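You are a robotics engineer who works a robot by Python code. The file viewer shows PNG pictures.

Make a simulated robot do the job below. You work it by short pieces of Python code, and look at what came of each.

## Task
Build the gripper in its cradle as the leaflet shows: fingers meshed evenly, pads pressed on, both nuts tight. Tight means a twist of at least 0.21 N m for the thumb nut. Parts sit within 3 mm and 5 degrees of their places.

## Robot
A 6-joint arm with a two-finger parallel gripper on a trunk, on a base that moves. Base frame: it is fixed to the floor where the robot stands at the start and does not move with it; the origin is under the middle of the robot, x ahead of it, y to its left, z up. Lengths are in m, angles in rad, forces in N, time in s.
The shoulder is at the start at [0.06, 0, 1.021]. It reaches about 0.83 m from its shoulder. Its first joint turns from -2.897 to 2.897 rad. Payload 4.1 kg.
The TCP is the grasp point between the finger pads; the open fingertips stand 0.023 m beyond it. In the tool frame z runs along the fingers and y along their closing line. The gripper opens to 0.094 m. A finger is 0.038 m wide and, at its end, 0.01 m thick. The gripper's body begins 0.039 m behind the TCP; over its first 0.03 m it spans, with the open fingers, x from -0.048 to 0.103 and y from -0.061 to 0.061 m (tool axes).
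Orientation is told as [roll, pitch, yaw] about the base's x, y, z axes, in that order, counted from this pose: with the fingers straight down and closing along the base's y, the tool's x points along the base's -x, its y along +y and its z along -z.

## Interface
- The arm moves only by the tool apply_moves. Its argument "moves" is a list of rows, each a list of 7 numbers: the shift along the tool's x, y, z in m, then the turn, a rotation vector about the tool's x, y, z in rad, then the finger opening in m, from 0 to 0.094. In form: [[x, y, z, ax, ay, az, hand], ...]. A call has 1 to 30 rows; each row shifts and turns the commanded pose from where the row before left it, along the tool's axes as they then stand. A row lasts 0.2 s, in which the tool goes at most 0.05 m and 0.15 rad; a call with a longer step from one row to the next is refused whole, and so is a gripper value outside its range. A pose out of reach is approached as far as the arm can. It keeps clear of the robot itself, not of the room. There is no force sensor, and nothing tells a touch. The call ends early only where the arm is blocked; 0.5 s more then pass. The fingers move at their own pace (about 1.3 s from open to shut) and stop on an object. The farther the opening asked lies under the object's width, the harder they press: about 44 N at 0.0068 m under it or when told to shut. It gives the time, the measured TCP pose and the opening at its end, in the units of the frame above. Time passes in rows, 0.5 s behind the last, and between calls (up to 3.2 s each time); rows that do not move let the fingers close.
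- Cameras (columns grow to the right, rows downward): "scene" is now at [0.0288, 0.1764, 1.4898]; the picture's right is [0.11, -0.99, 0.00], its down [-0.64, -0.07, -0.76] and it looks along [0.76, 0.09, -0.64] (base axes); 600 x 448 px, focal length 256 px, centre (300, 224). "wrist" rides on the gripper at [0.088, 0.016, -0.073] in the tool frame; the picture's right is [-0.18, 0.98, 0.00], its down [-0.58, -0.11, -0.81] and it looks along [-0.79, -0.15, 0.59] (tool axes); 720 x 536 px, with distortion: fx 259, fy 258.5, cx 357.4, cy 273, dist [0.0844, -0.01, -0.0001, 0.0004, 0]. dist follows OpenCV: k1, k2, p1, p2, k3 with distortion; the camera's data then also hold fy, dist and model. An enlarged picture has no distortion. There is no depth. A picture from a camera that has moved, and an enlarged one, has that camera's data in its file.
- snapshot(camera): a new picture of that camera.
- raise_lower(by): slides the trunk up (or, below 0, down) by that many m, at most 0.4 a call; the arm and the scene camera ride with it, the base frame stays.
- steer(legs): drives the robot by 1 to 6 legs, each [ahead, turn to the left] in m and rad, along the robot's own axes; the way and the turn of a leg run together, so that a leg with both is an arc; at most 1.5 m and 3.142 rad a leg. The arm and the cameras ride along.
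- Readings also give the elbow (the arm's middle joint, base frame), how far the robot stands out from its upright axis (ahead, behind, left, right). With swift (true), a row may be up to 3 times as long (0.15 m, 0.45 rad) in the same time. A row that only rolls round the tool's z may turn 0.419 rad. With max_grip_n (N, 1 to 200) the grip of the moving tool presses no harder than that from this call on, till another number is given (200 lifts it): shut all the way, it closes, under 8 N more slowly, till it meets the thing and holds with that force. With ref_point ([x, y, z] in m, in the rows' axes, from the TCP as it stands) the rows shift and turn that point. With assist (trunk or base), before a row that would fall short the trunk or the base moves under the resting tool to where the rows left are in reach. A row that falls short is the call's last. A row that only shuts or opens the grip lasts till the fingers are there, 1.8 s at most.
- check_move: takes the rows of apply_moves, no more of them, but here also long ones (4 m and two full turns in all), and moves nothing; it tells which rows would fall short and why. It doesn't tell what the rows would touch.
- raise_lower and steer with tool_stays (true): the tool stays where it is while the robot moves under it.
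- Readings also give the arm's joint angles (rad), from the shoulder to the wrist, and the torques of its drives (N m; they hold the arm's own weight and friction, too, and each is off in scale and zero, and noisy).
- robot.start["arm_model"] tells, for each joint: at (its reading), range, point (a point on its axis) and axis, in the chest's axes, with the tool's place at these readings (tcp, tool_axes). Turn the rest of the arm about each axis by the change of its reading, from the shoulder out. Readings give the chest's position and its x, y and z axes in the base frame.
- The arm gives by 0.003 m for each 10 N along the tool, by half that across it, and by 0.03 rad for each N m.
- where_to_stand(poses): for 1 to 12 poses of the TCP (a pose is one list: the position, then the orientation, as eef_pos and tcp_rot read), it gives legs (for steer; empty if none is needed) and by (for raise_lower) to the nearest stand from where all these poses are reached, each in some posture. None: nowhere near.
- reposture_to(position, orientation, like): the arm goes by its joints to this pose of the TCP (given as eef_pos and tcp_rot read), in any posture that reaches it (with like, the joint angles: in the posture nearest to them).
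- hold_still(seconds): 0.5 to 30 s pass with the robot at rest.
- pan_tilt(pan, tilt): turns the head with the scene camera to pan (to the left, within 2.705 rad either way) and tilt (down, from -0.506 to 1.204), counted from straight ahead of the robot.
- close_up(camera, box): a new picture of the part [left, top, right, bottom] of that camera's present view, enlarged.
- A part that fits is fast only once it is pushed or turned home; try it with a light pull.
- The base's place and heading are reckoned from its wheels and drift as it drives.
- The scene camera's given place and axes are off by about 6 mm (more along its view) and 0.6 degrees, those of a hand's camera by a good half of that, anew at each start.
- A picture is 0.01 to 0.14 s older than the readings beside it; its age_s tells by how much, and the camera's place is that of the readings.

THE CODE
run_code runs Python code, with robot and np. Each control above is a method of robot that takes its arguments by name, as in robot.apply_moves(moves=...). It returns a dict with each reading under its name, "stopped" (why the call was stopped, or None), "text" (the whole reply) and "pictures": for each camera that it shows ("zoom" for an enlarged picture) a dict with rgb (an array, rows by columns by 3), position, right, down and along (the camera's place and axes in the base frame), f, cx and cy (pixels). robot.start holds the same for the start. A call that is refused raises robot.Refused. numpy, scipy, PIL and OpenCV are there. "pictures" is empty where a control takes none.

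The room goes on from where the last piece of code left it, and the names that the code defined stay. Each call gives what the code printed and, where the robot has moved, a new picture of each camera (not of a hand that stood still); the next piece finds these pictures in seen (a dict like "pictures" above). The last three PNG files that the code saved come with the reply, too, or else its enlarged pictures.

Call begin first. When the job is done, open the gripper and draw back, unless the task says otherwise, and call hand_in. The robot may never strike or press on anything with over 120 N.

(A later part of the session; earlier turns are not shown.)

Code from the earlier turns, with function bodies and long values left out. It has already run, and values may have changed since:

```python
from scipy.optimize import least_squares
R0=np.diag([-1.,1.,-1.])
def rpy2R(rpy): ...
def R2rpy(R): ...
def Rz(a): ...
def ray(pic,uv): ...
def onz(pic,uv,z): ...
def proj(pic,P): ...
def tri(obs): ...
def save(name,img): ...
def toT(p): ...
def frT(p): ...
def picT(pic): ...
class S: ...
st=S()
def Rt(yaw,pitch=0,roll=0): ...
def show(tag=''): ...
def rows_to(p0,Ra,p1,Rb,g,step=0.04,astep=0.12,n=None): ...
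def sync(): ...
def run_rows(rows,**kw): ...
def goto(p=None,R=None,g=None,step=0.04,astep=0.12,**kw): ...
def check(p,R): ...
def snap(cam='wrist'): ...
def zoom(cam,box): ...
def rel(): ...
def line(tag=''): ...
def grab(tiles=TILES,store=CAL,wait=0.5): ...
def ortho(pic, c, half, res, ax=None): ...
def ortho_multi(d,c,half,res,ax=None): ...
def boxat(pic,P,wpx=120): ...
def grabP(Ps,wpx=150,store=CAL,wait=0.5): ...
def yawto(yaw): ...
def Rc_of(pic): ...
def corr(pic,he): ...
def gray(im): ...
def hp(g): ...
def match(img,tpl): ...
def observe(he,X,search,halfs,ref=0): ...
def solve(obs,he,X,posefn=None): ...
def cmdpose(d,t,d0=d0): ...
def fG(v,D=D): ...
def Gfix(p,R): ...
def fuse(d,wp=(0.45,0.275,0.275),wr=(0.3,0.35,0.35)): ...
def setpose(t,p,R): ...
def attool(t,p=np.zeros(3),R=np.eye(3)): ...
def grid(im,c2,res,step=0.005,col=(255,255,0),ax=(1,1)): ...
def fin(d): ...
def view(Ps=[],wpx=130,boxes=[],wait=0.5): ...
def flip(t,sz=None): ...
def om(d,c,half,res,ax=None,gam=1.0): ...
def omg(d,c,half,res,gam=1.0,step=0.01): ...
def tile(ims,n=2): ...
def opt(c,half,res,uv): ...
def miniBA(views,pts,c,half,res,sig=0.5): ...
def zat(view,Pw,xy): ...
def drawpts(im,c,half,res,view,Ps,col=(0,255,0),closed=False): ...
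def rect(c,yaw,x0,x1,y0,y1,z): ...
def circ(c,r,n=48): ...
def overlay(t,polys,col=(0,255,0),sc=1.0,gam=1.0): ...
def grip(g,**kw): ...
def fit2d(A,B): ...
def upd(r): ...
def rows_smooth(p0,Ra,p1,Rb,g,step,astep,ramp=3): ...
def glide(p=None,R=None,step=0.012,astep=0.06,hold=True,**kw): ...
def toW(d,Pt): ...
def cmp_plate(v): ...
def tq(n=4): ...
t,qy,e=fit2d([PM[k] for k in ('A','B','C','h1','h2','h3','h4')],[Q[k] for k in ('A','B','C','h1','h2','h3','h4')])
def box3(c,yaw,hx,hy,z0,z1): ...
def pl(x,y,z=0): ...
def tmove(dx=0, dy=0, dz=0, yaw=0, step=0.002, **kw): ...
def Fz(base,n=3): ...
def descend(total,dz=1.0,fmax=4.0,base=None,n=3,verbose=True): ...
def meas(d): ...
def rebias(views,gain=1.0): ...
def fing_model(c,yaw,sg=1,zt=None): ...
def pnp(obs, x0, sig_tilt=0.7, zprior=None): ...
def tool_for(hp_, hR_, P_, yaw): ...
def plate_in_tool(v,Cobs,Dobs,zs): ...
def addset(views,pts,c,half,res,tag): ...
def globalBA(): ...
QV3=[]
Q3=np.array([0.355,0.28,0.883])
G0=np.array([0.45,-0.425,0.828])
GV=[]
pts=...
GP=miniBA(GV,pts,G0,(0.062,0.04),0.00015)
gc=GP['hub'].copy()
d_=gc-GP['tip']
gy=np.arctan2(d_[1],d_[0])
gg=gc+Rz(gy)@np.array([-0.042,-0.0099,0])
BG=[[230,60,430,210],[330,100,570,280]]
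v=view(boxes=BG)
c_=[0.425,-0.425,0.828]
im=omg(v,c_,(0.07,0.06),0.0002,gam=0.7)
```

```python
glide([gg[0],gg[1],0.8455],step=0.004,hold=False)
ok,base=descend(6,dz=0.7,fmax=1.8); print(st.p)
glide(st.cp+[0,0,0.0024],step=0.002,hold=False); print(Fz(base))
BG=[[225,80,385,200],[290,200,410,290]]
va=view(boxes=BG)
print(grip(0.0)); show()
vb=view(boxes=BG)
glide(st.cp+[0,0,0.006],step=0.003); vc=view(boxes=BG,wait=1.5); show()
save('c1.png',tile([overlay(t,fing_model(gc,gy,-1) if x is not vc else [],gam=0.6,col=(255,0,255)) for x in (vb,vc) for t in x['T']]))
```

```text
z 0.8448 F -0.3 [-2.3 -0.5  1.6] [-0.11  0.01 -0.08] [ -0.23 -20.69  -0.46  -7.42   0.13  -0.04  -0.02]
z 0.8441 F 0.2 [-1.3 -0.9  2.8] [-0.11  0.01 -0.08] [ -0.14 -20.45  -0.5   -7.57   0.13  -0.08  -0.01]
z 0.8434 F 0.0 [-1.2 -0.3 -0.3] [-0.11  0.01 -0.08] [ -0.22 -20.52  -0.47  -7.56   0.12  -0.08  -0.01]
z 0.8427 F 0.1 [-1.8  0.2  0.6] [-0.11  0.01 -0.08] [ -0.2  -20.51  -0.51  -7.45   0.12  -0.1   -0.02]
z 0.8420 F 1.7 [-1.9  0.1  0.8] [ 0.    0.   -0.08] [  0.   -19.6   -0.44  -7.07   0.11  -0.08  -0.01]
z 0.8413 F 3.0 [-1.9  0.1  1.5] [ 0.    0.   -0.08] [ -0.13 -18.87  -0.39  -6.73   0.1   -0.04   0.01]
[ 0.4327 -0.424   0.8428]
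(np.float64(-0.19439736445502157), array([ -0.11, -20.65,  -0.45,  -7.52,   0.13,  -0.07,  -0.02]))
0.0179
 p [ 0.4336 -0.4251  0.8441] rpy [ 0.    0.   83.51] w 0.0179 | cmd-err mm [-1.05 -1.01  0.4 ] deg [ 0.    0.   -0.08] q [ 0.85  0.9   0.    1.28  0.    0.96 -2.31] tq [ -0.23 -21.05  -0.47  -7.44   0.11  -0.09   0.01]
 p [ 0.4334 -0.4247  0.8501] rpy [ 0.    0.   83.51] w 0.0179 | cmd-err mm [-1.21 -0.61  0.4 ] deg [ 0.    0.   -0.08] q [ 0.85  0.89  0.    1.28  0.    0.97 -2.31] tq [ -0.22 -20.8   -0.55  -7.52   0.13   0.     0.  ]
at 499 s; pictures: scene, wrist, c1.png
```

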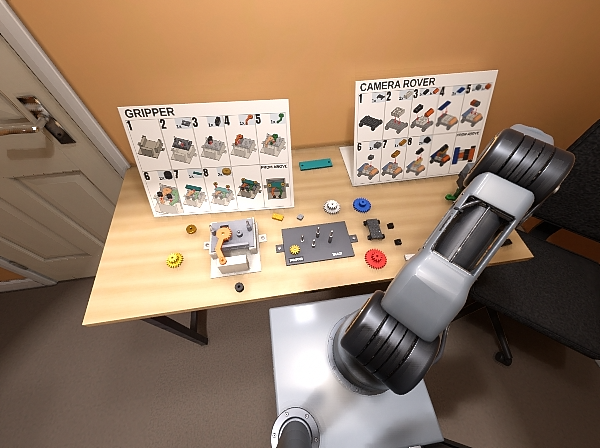

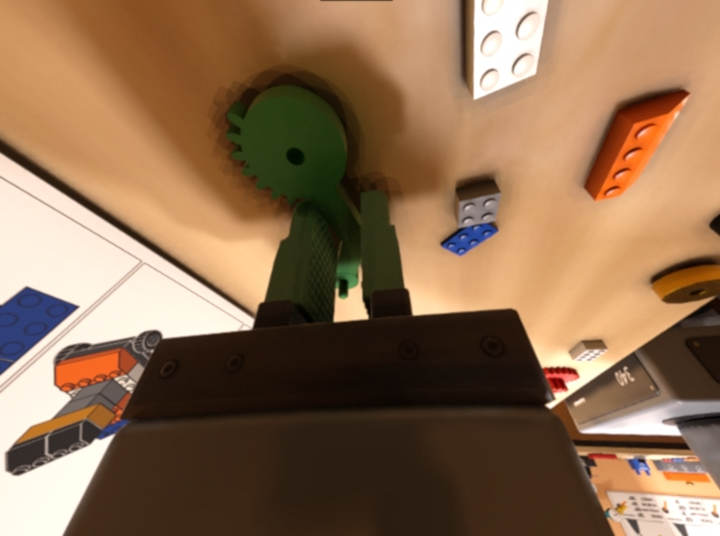

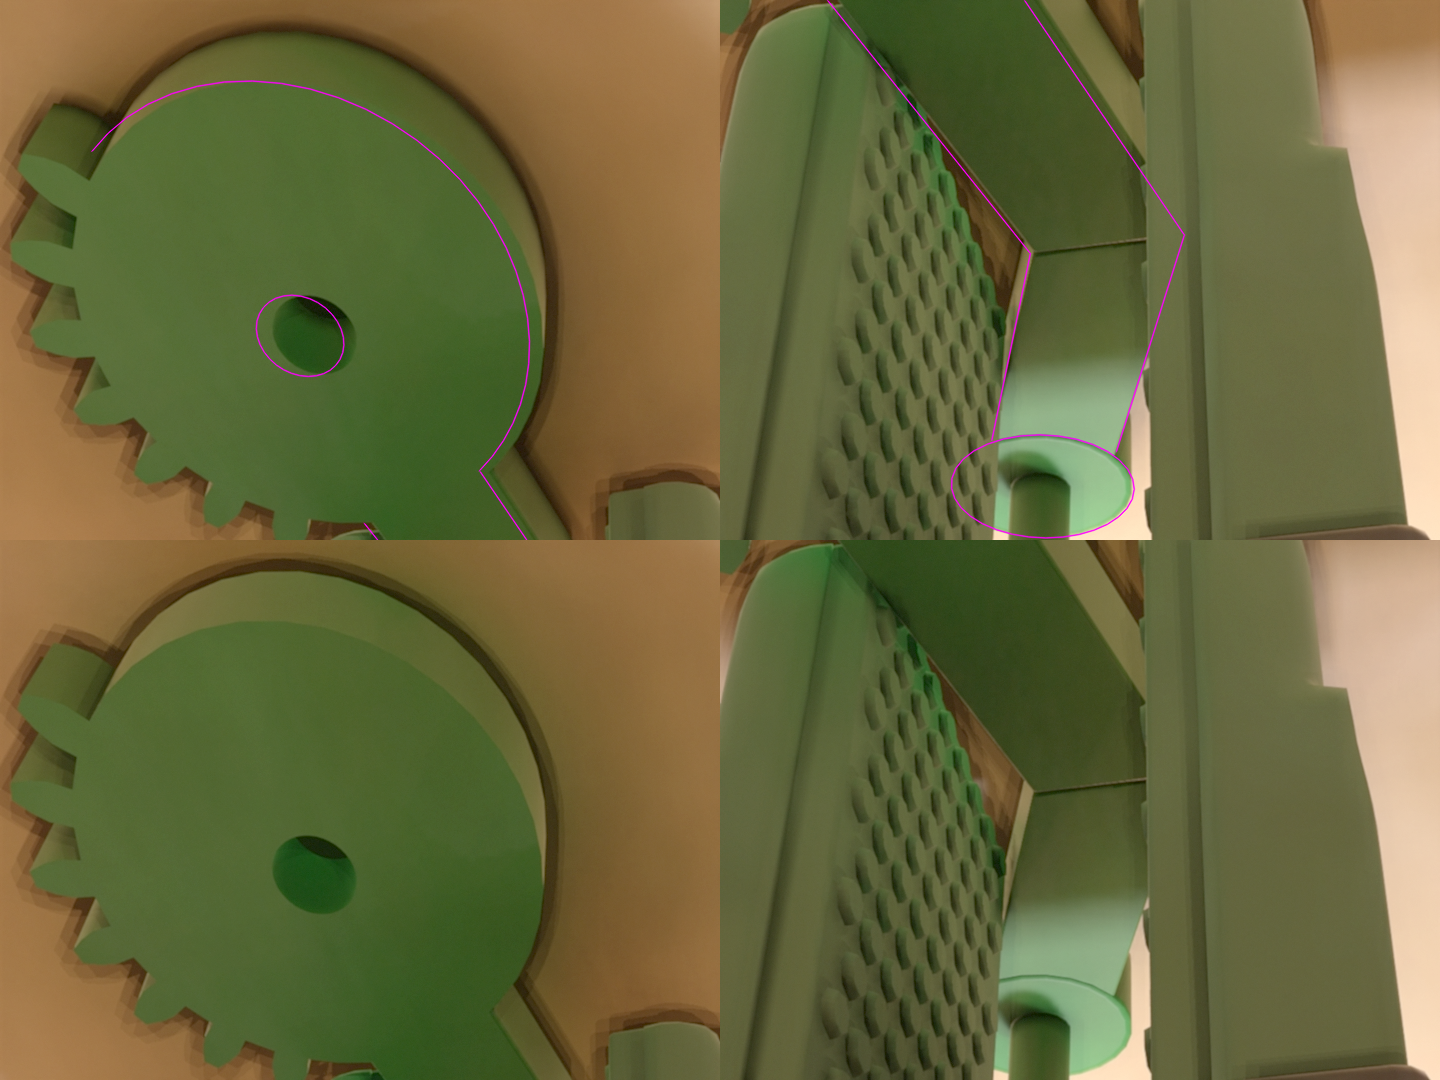

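```python
t0,t1=attool(vc['tiles'][0]),attool(vc['tiles'][1])
def pol2(r,a): return (r*np.cos(np.radians(a)),r*np.sin(np.radians(a)),0)
ob=[(t0,(314,335),(0,0,0)),(t0,(21,161),pol2(21.7,45)),(t0,(12,250),pol2(21.7,63)),(t0,(76,414),pol2(21.7,99)),(t0,(493,471),(-14.3,-10.4,0)),(t1,(313,251),(-45.2,-6.6,0)),(t1,(319,487),(-78.2,0,0))]
Rb=Rz(np.pi)@R0
ghp,ghR=pnp(ob,([42,-10,17],Rb))
ghp,ghR=pnp(ob,([42,-10,17],Rb),sig_tilt=0.1,zprior=(17.2,0.4))
pivot=np.array([0.3823,0.2566,0.876])
def tool_for(hp_,hR_,P_,yaw):
    a=R0@hR_[:,0]; R=Rz(yaw-np.arctan2(a[1],a[0]))@R0
    return np.array(P_)-R@hp_,R
p,R=tool_for(ghp,ghR,pivot+[0,0,0.008+0.008+0.014],np.radians(2.0)); print(p,np.degrees(R2rpy(R)))
glide([st.cp[0],st.cp[1],0.90],step=0.007)
glide([0.40,-0.3,0.955],step=0.011)
glide([p[0],p[1],0.955],R,step=0.011); st.yaw=182
glide(p,step=0.006)
BG2=[[225,60,385,180],[130,60,290,180],[330,20,490,140]]
v=view(boxes=BG2); show()
save('c1.png',tile([t['rgb'] for t in v['T']]))
```

```text
pnp [41.3  -9.41 17.6   0.3   0.19  1.06] res [0.13 0.06 0.06 0.16 0.15 0.17 0.08]
pnp [41.28 -9.47 17.68  0.02  0.08  0.98] res [0.11 0.08 0.06 0.16 0.19 0.21 0.03]
[0.3416 0.245  0.9237] [   0.       0.    -177.016]
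 p [0.3402 0.2445 0.9227] rpy [   0.11    0.06 -177.48] w 0.0179 | cmd-err mm [-1.41 -0.48 -0.98] deg [-0.11 -0.06 -0.46] q [-0.72  0.24  0.    2.12 -0.    0.78 -2.46] tq [ -0.35 -12.16  -0.42  -7.03   0.1   -0.03  -0.03]
at 521 s; pictures: scene, wrist, c1.png
```

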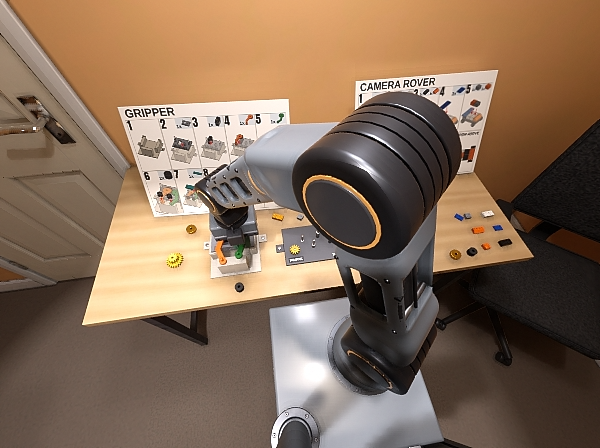

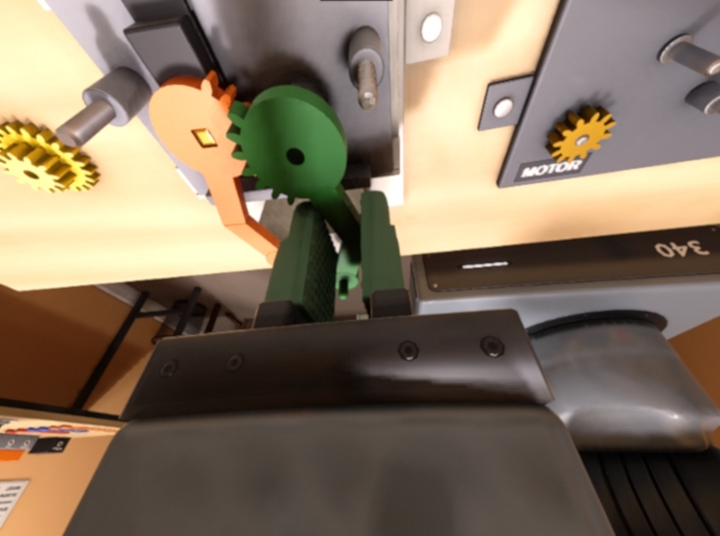

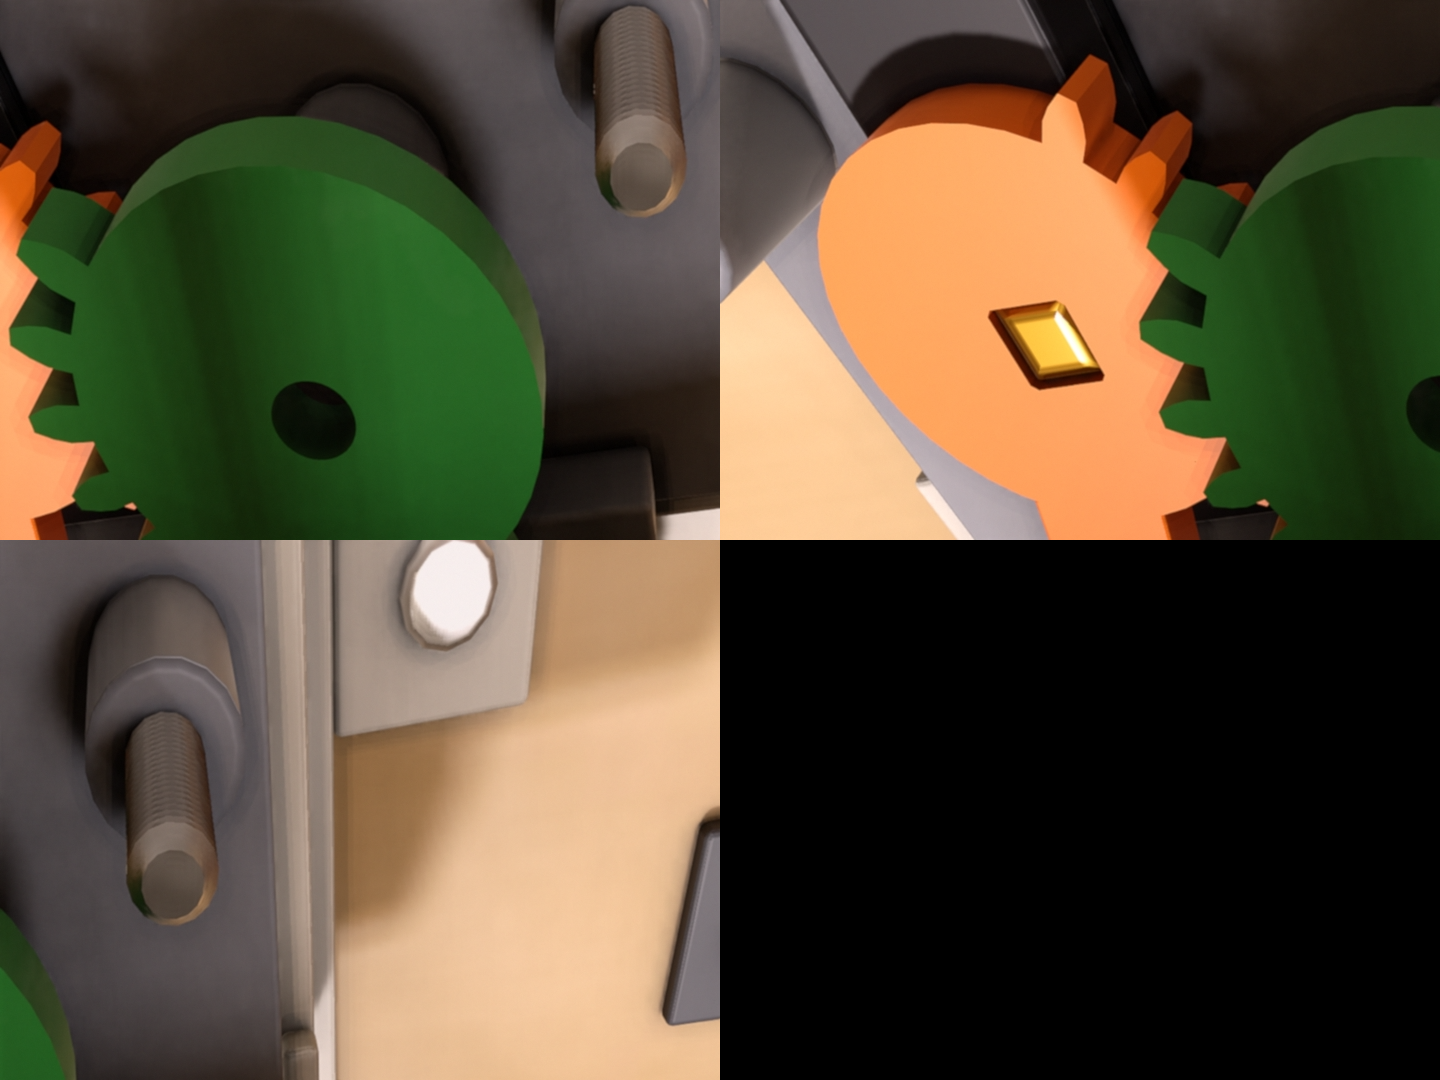

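```python
def localize(v,obs_,verbose=True):
    # obs: (tile, uv, world point) -> correction of the tool's position in the world frame of the landmarks
    def f(x):
        return np.r_[np.concatenate([np.cross(np.array(Pw)*1000-(ray(v['T'][k],uv)[0]*1000+x),ray(v['T'][k],uv)[1])/0.15 for k,uv,Pw in obs_]),x/0.8]
    s=least_squares(f,np.zeros(3))
    if verbose: print('loc',s.x.round(2),'res',(np.linalg.norm(f(s.x)[:-3].reshape(-1,3),axis=1)*0.15).round(2))
    e=dict(v); e['fp']=v['fp']+s.x/1000; e['W']=attool(v['wide'],e['fp'],v['fR']); e['T']=[attool(t,e['fp'],v['fR']) for t in v['tiles']]
    return e
PIV=np.array([0.3820,0.2565,0.8837]); OH=PIV+[-0.0009,0.0398,0.0002]
SR=PIV+Rz(qy)@np.array([13.0,-27.0,22.9])/1000; SL=PIV+Rz(qy)@np.array([12.9,67.2,22.9])/1000
e=localize(v,[(1,(326,345),OH),(2,(172,345),SR)])
hub=toW(e,ghp)[0]; a=e['fR']@ghR[:,0]; print('hub-piv',(hub-PIV)*1000,'yaw',np.degrees(np.arctan2(a[1],a[0])))
d=PIV-hub
glide(st.cp+[d[0],d[1],-0.011],Rz(np.radians(0.4))@st.cR,step=0.003)
BG2=[[195,90,315,180],[150,85,270,175],[320,40,440,130]]
v=view(boxes=BG2); show()
save('c1.png',tile([t['rgb'] for t in v['T']]))
```

```text
loc [-0.57 -0.06 -0.26] res [0.23 0.22]
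hub-piv [-0.6773 -0.3522 21.2542] yaw 1.710490311047358
 p [0.3411 0.2455 0.9116] rpy [   0.11    0.06 -176.85] w 0.0179 | cmd-err mm [-1.12  0.17 -1.08] deg [-0.11 -0.06 -0.23] q [-0.72  0.27  0.    2.13 -0.    0.74 -2.47] tq [ -0.18 -12.32  -0.5   -6.83   0.11  -0.07  -0.03]
at 524 s; pictures: scene, wrist, c1.png
```

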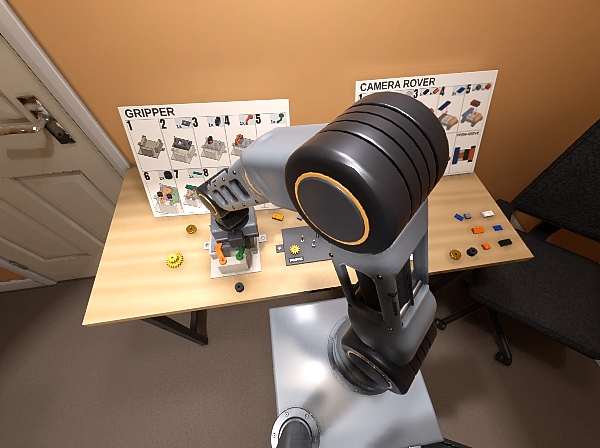

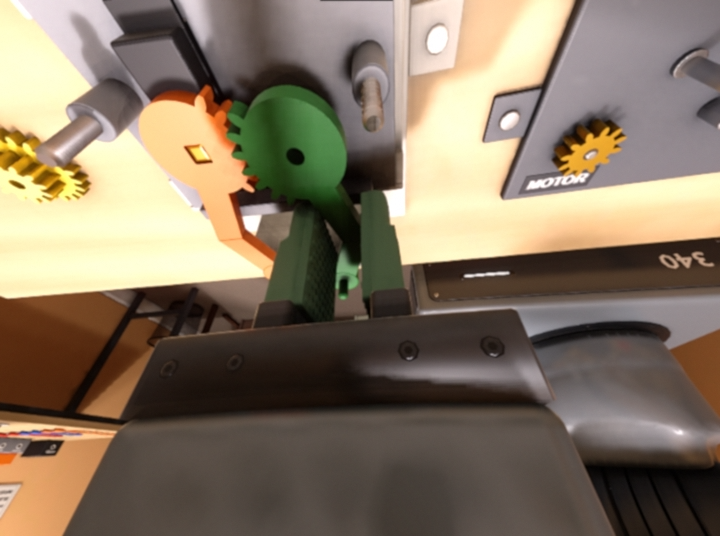

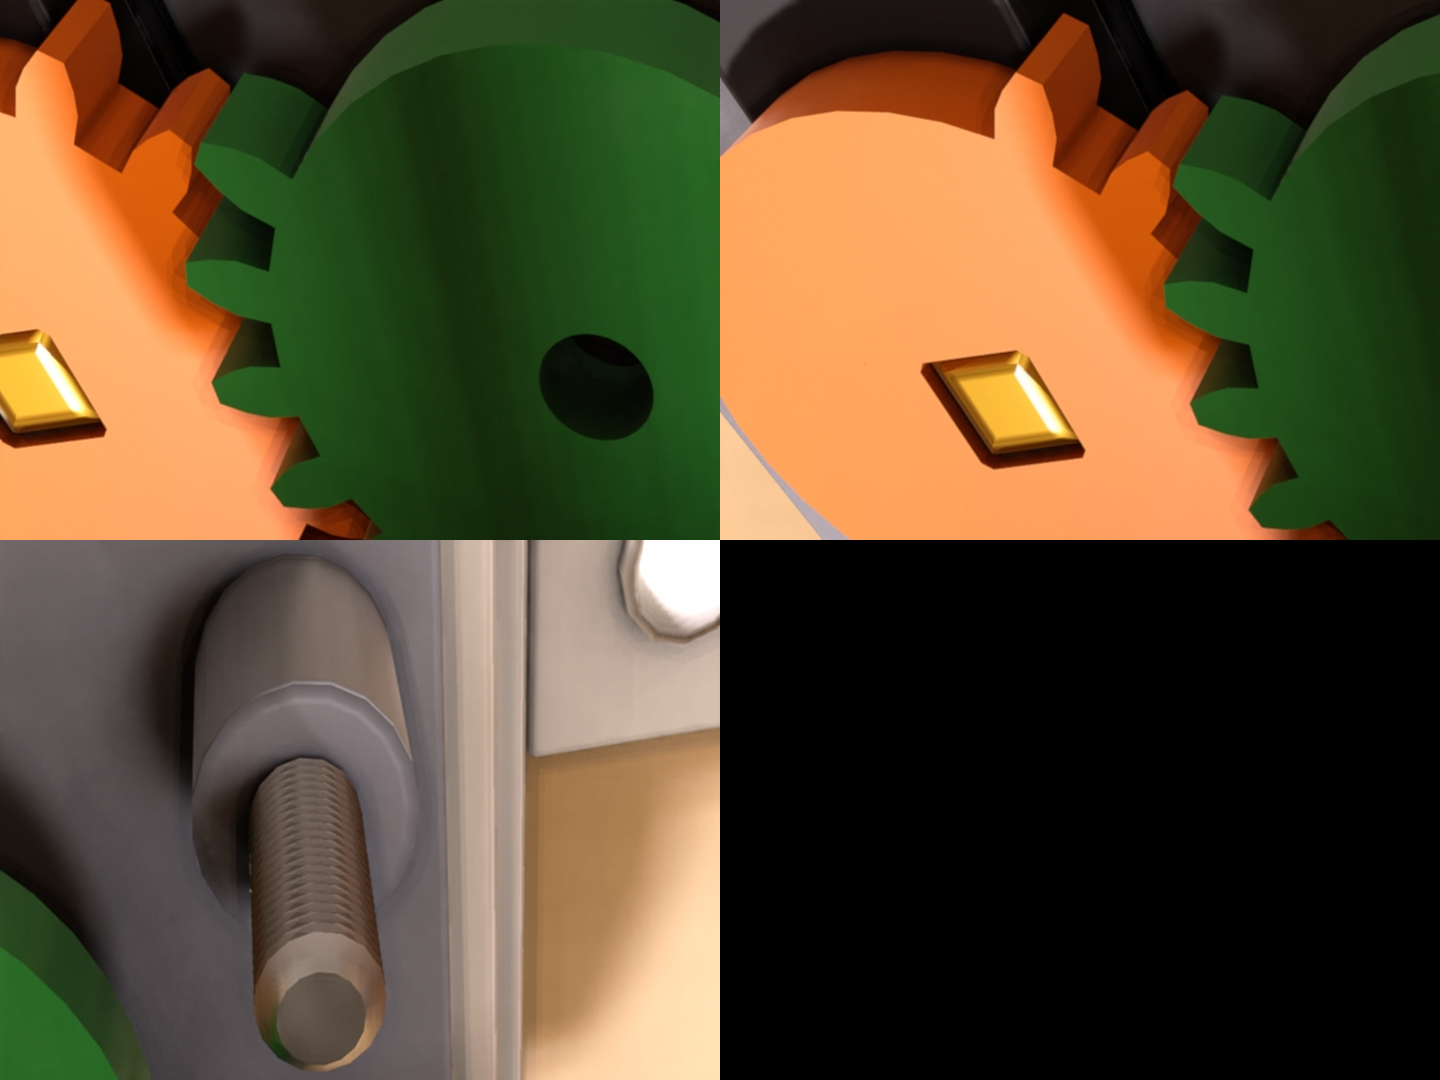

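```python
e=localize(v,[(1,(285,410),OH),(2,(321,479),SR)])
hub=toW(e,ghp)[0]; a=e['fR']@ghR[:,0]; print('hub-piv',(hub-PIV)*1000,'yaw',np.degrees(np.arctan2(a[1],a[0])))
for uv in [(301,74),(434,157)]:
    q_=onz(e['T'][1],uv,OH[2])-OH; print('orange tooth',np.degrees(np.arctan2(q_[1],q_[0])),np.linalg.norm(q_)*1000)
d=PIV-hub
glide(st.cp+[d[0],d[1],0],step=0.003)
ok,base=descend(9,dz=1,fmax=2.5)
v=view(boxes=BG2[:2]); show()
save('c1.png',tile([t['rgb'] for t in v['T']]))
```

```text
loc [-0.47 -0.31 -0.53] res [0.19 0.18]
hub-piv [ 0.301   0.6258 10.4262] yaw 2.2198970303620538
orange tooth -34.51466307651136 21.76175034685686
orange tooth -52.85761064314739 21.644909084990203
z 0.9117 F -0.3 [-0.1 -0.6 -0.1] [-0.11 -0.06 -0.23] [ -0.14 -12.2   -0.34  -6.52   0.11  -0.07  -0.02]
z 0.9107 F 0.1 [-0.8 -0.1 -0.9] [-0.11 -0.06 -0.23] [ -0.3  -12.08  -0.29  -6.42   0.13  -0.09   0.02]
z 0.9097 F 0.3 [-0.8  0.4 -1.1] [-0.11 -0.06 -0.23] [ -0.3  -11.97  -0.51  -6.52   0.15  -0.02   0.02]
z 0.9087 F -0.3 [-1.   1.3 -0.6] [-0.11 -0.06 -0.12] [  0.12 -12.22  -0.38  -6.18   0.05  -0.05   0.04]
z 0.9077 F 0.9 [-1.4  0.6 -0.6] [ 0.01 -0.23  0.06] [  0.54 -11.75  -0.52  -5.49   0.04   0.24   0.07]
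z 0.9067 F -0.3 [-1.7 -0.8 -1.7] [-0.11 -0.06 -0.23] [ -0.06 -12.23  -0.36  -6.28   0.08   0.03   0.02]
z 0.9057 F -0.1 [-0.3 -0.3 -1.8] [-0.11 -0.06 -0.23] [ -0.12 -12.13  -0.62  -6.54   0.11  -0.08  -0.01]
z 0.9047 F -0.4 [-1.   0.6 -1.3] [-0.05 -0.06 -0.06] [ -0.05 -12.26  -0.45  -6.18   0.08   0.03  -0.01]
z 0.9037 F -0.3 [-0.2  1.2 -1.6] [-0.05 -0.17 -0.29] [ -0.01 -12.21  -0.45  -6.36   0.07   0.01   0.05]
 p [0.3417 0.2459 0.9021] rpy [   0.06    0.17 -176.9 ] w 0.0179 | cmd-err mm [-0.21  1.19 -1.58] deg [-0.05 -0.17 -0.29] q [-0.72  0.29  0.    2.14 -0.    0.71 -2.47] tq [ -0.18 -12.39  -0.53  -6.52   0.05  -0.04  -0.01]
at 544 s; pictures: scene, wrist, c1.png
```

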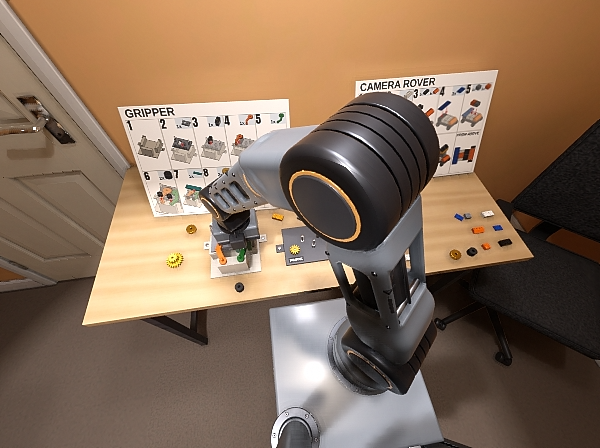

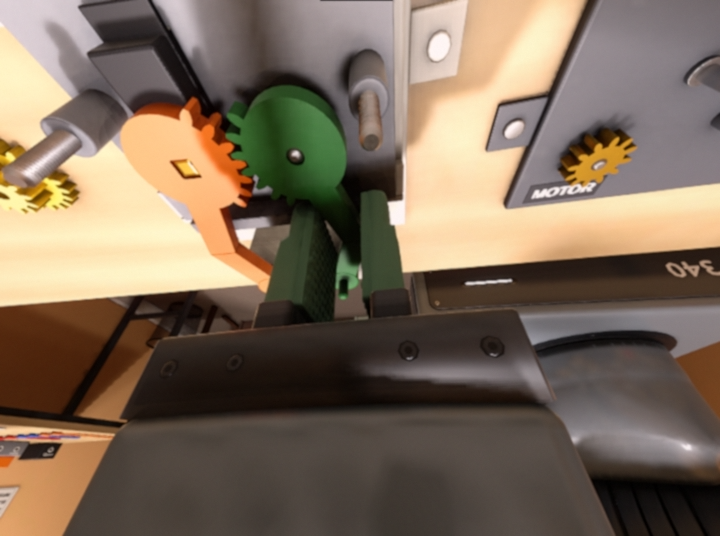

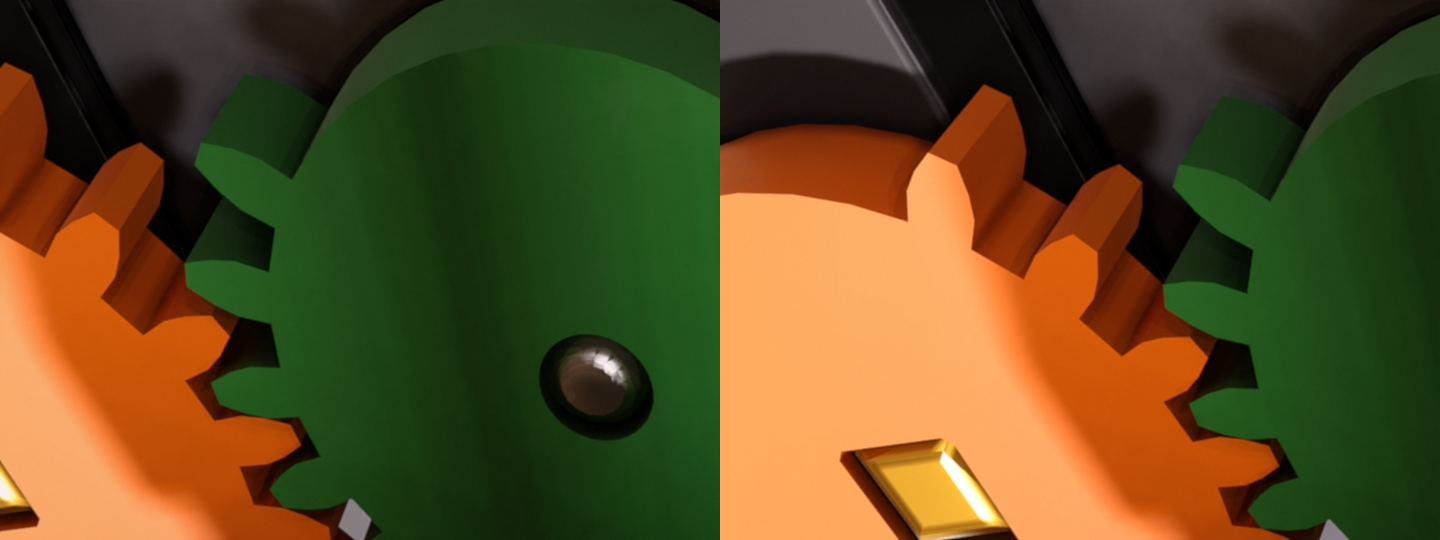

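```python
ok,_=descend(4,dz=0.7,fmax=3.0,base=base); print(st.p)
glide(st.cp+[0,0,0.001],step=0.002)
print(grip(0.028))
glide(st.cp+[0,0,0.04],step=0.005,hold=False)
goto([0.35,0.27,0.975],g=0.08)
def survey(Ps,poses,wpx=150):
    out=[]
    for (x,y,z,yaw) in poses:
        yawto(yaw); goto([x,y,z],Rt(yaw)); out.append(view(Ps,wpx=wpx)); print(((out[-1]['fp']-st.cp)*1000).round(1))
    return out
st.yaw=179; goto(None,Rt(179))
QV4=survey([pl(-5,20,20),pl(-5,-20,20),pl(-75,20,20),pl(-75,-20,20)],[(0.335,0.275,0.975,179),(0.345,0.29,0.975,90),(0.34,0.275,0.975,0)])
Q3=np.array([0.35,0.277,0.884])
save('c1.png',tile([omg(d,Q3,(0.055,0.065),0.0002,gam=0.8) for d in QV4],3))
```

```text
z 0.9030 F -0.4 [-0.2  1.2 -1.1] [-0.05 -0.17 -0.29] [  0.04 -12.24  -0.43  -6.52   0.06   0.01   0.03]
z 0.9023 F 2.5 [-0.2  1.3 -0.6] [-0.05 -0.17 -0.29] [ -0.37 -11.15  -0.43  -5.76   0.13  -0.09  -0.02]
z 0.9016 F 2.7 [-0.3  1.1  0. ] [ 0.07 -0.17 -0.17] [  0.5  -11.1   -0.38  -4.92  -0.02   0.19   0.02]
z 0.9009 F 2.7 [-0.3  1.1  0.7] [ 0.07 -0.17 -0.17] [  0.47 -11.11  -0.52  -5.     0.     0.22   0.03]
z 0.9002 F 8.4 [-0.3  1.   1.4] [ 0.07 -0.17 -0.17] [ 0.54 -8.98 -0.5  -3.96 -0.01  0.14  0.04]
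[0.3417 0.2457 0.9016]
0.0277
[-0.6 -0.1 -0.7]
[-0.1 -0.3 -1.5]
[-0.7 -0.1 -1.6]
at 567 s; pictures: scene, wrist, c1.png
```

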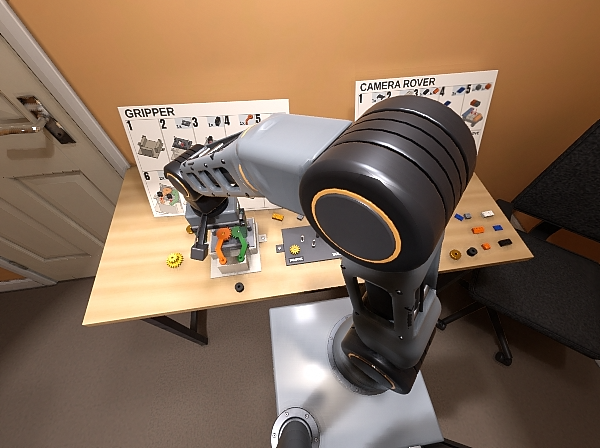

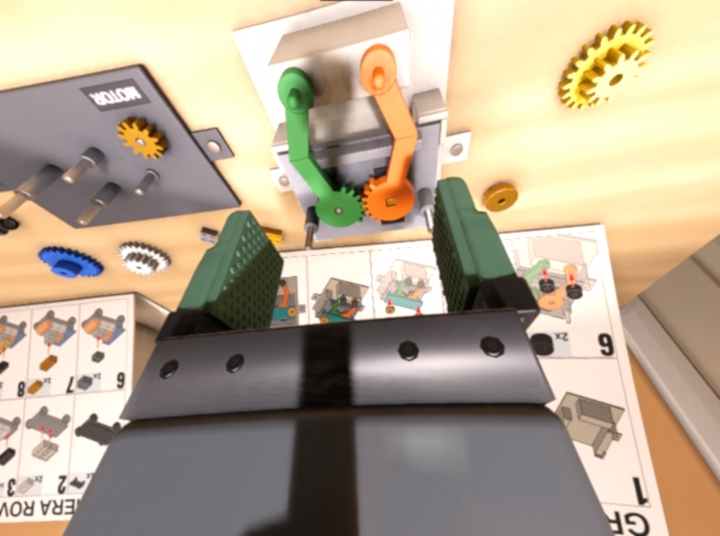

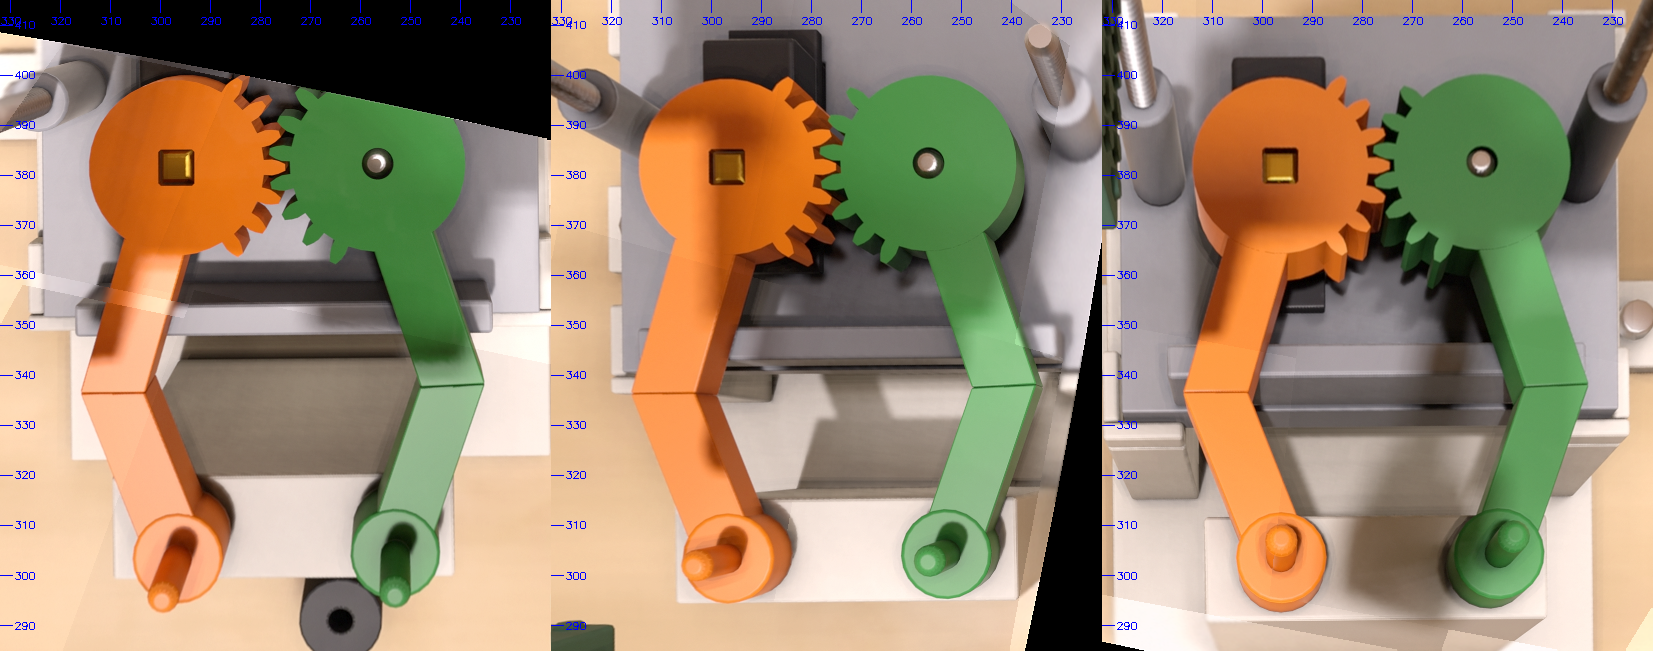

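```python
pts=dict(oh=[(176,167),(176,167),(178,165)],gh=[(377,163),(377,163),(380,161)],ot=[(178,558),(178,558),(180,557)],gt=[(395,553),(395,554),(398,553)],
op=[(161,601),(144,567),(179,538)],gp=[(395,596),(377,561),(413,534)],ge=[(484,385),(484,385),(486,383)],oe=[(81,393),(81,394),(82,393)])
Q4=miniBA(QV4,pts,Q3,(0.055,0.065),0.0002)
rebias(QV4,0.7)
D0=np.array([0.268,0.262,0.8335])
DV=survey([D0],[(0.265,0.262,0.945,0),(0.265,0.262,0.945,85),(0.265,0.262,0.945,-80)])
save('c1.png',tile([omg(d,D0,(0.035,0.04),0.00013,gam=0.7) for d in DV],3))
```

```text
view offsets [[-0.11, -0.14, 0.07], [0.1, -0.04, 0.07], [0.01, 0.19, -0.14]]
oh [381.6 296.6 884.4] [0.01, 0.01, 0.01]
gh [382.4 256.4 884.4] [0.05, 0.02, 0.08]
ot [303.5 296.2 884.3] [0.01, 0.04, 0.03]
gt [304.3 252.8 884.2] [0.08, 0.08, 0.14]
op [303.4 296.3 895.1] [0.05, 0.15, 0.12]
gp [304.3 252.9 895.1] [0.05, 0.07, 0.05]
ge [338.1 235.1 884.4] [0.04, 0.04, 0.07]
oe [336.3 315.7 884.1] [0.06, 0.02, 0.04]
bias mm [-0.59 -0.17 -1.63] deg [-0.2  -0.03  0.03]
[-0.6 -0.4 -1. ]
[-0.3  0.4  0.2]
[ 0.6  0.5 -0.7]
at 578 s; pictures: scene, wrist, c1.png
```

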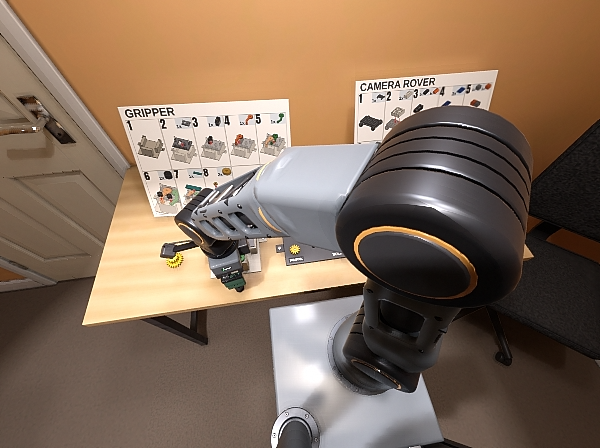

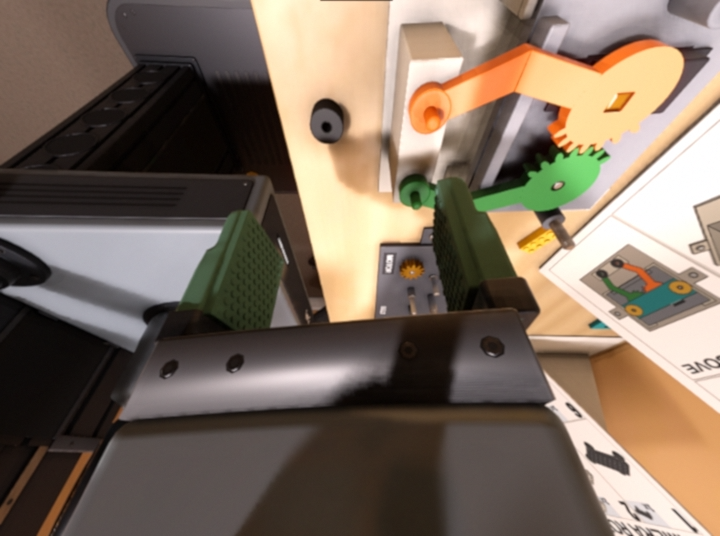

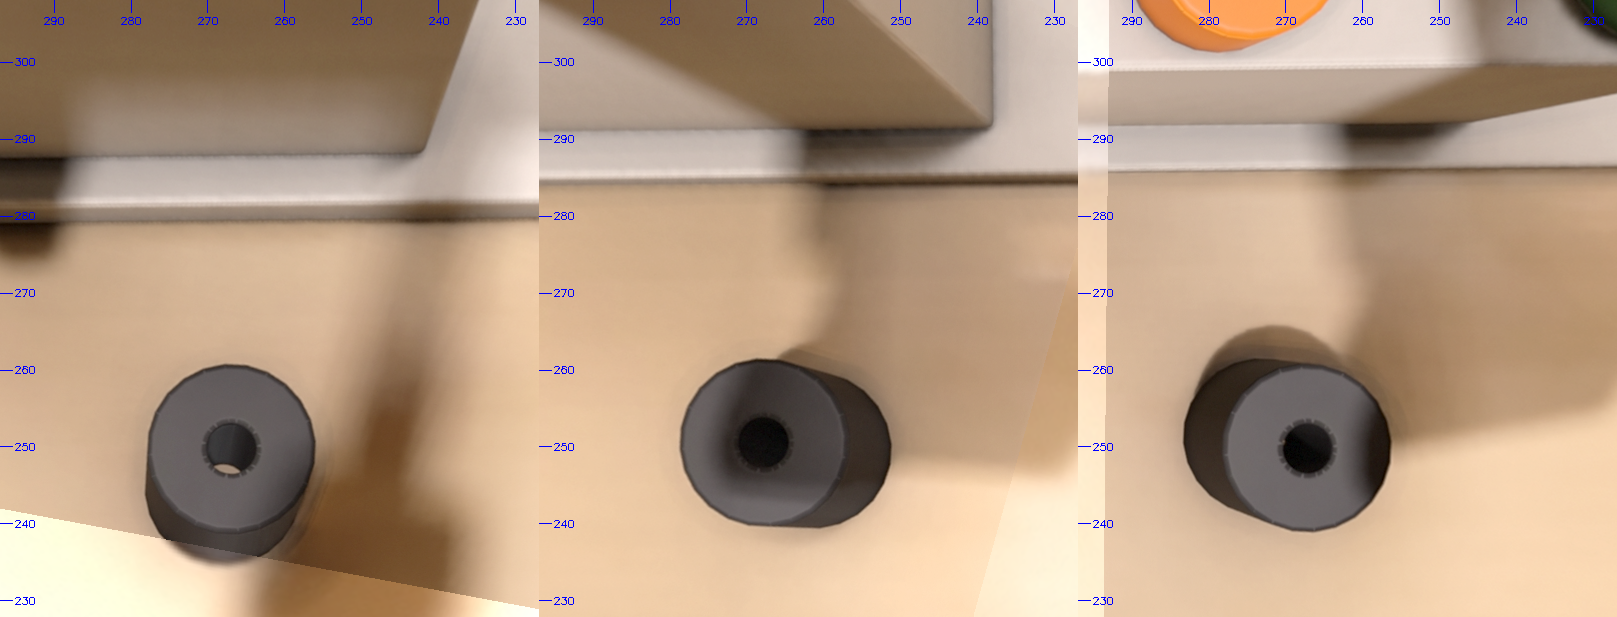

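```python
DP=miniBA(DV,dict(pad=[(231,448),(224,442),(229,448)]),D0,(0.035,0.04),0.00013); p1=DP['pad']
yawto(0); goto([p1[0]-0.003,p1[1],0.93],Rt(0),g=0.04)
glide([p1[0]-0.003,p1[1],0.875],step=0.008,hold=False); print(tq(2))
glide([p1[0]-0.003,p1[1],0.8475],step=0.004,hold=False); print(tq(2))
BP=[[290,160,410,250]]
va=view(boxes=BP); show()
print(grip(0.0)); vb=view(boxes=BP)
glide(st.cp+[0,0,0.006],step=0.003); vc=view(boxes=BP,wait=1.0); show()
pol=[circ(p1,0.011),circ(p1,0.0033),circ(p1-[0,0,0.014],0.011)]
save('c1.png',tile([overlay(x['T'][0],pol if x is not vc else [],gam=0.6) for x in (va,vb,vc)]))
```

```text
view offsets [[0.3, 0.3, 0.08], [-0.5, -0.18, -0.11], [0.1, -0.09, 0.03]]
pad [250.  267.3 834. ] [0.06, 0.07, 0.02]
[ -0.12 -11.    -0.48  -5.58   0.15  -0.07   0.  ]
[ -0.16 -11.51  -0.34  -4.96   0.13  -0.08  -0.02]
 p [0.2447 0.2686 0.8484] rpy [ 0.11  0.06 -0.15] w 0.0397 | cmd-err mm [-2.29  1.23  0.9 ] deg [ 0.11  0.06 -0.15] q [-0.97  0.33  0.    2.32  0.    0.49  0.97] tq [ -0.38 -11.4   -0.13  -5.18   0.13  -0.06   0.04]
0.0204
 p [0.2475 0.2679 0.8538] rpy [ 0.    0.06 -0.15] w 0.0204 | cmd-err mm [0.57 0.56 0.3 ] deg [ 0.    0.06 -0.15] q [-0.96  0.31  0.    2.32  0.    0.51  0.96] tq [  0.11 -11.16  -0.46  -5.37   0.18  -0.01  -0.01]
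at 592 s; pictures: scene, wrist, c1.png
```

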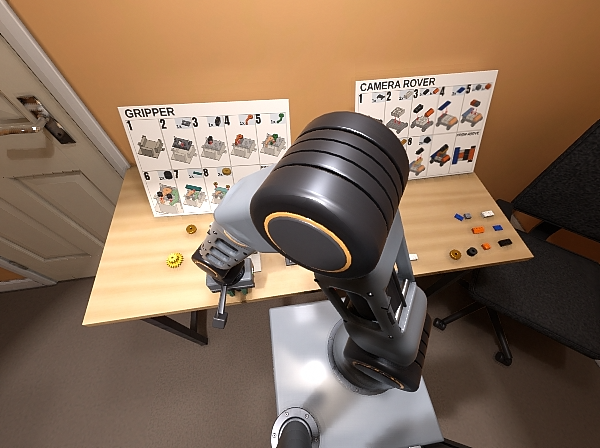

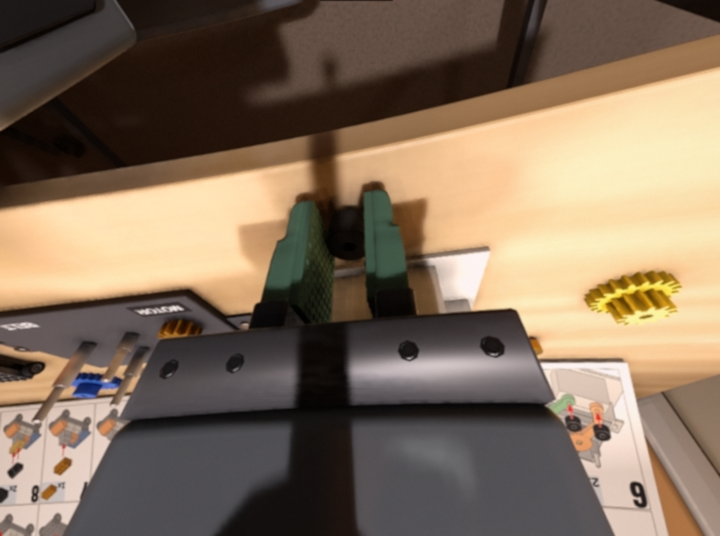

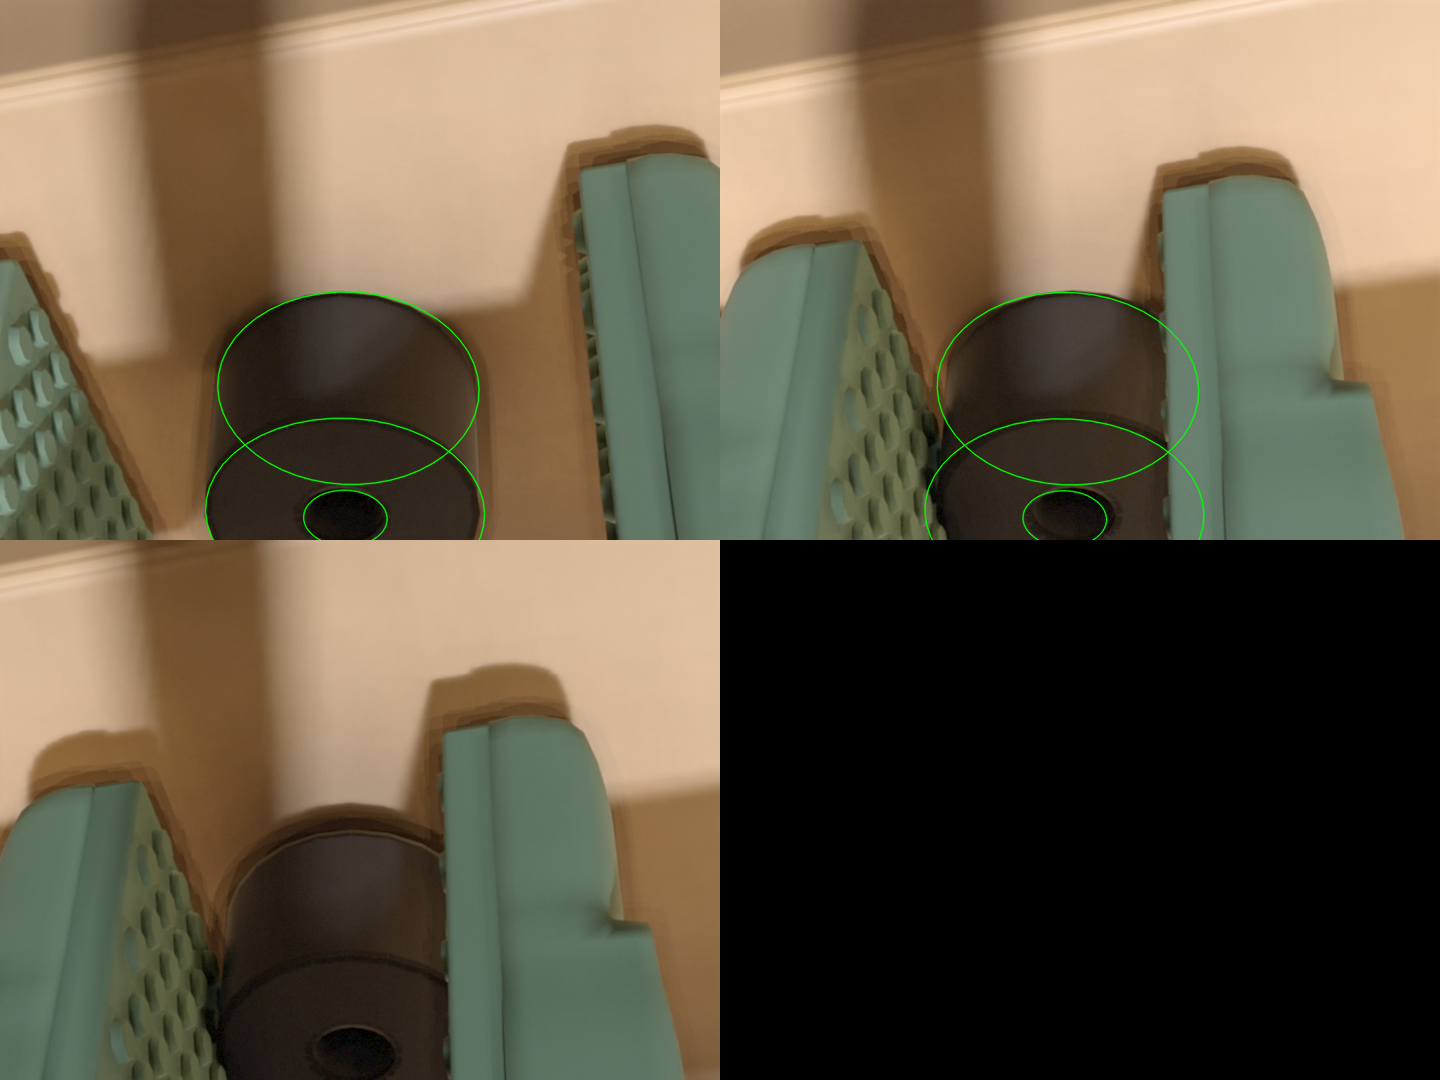

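```python
ztop=vb['fp'][2]-p1[2]; print(ztop, (vb['fR'].T@(p1-vb['fp'])*1000).round(2))
php=onz(attool(vc['tiles'][0]),(354,513),ztop); print(php*1000)
OPIN=np.array([0.3032,0.2962,0.8945]); GPIN=np.array([0.3041,0.2528,0.8945])
pb=php+[0,0,0.014]
glide([st.cp[0],st.cp[1],0.94],step=0.007)
tgt=OPIN+[0,0,0.016]-Rt(0)@pb
glide([tgt[0],tgt[1],0.94],Rt(0),step=0.008); glide(tgt,step=0.005)
BP=[[290,150,410,240],[290,190,410,280],[190,150,310,240]]
v=view(boxes=BP); show()
pol=[circ(OPIN,0.002),circ(OPIN-[0,0,0.0108],0.009),circ(GPIN,0.002),circ(GPIN-[0,0,0.0108],0.009)]
save('c1.png',tile([overlay(t,pol,gam=0.7,col=(0,0,255)) for t in v['T']]))
```

```text
0.013769562592232942 [-3.51 -0.83 13.77]
[-2.9158  0.0399 13.7696]
 p [0.3002 0.2967 0.9392] rpy [ 0.    0.06 -0.15] w 0.0204 | cmd-err mm [-0.12  0.59  0.93] deg [ 0.    0.06 -0.15] q [-0.89  0.24  0.    2.08  0.    0.83  0.89] tq [ -0.31 -11.69  -0.09  -6.88   0.16  -0.01  -0.03]
at 599 s; pictures: scene, wrist, c1.png
```

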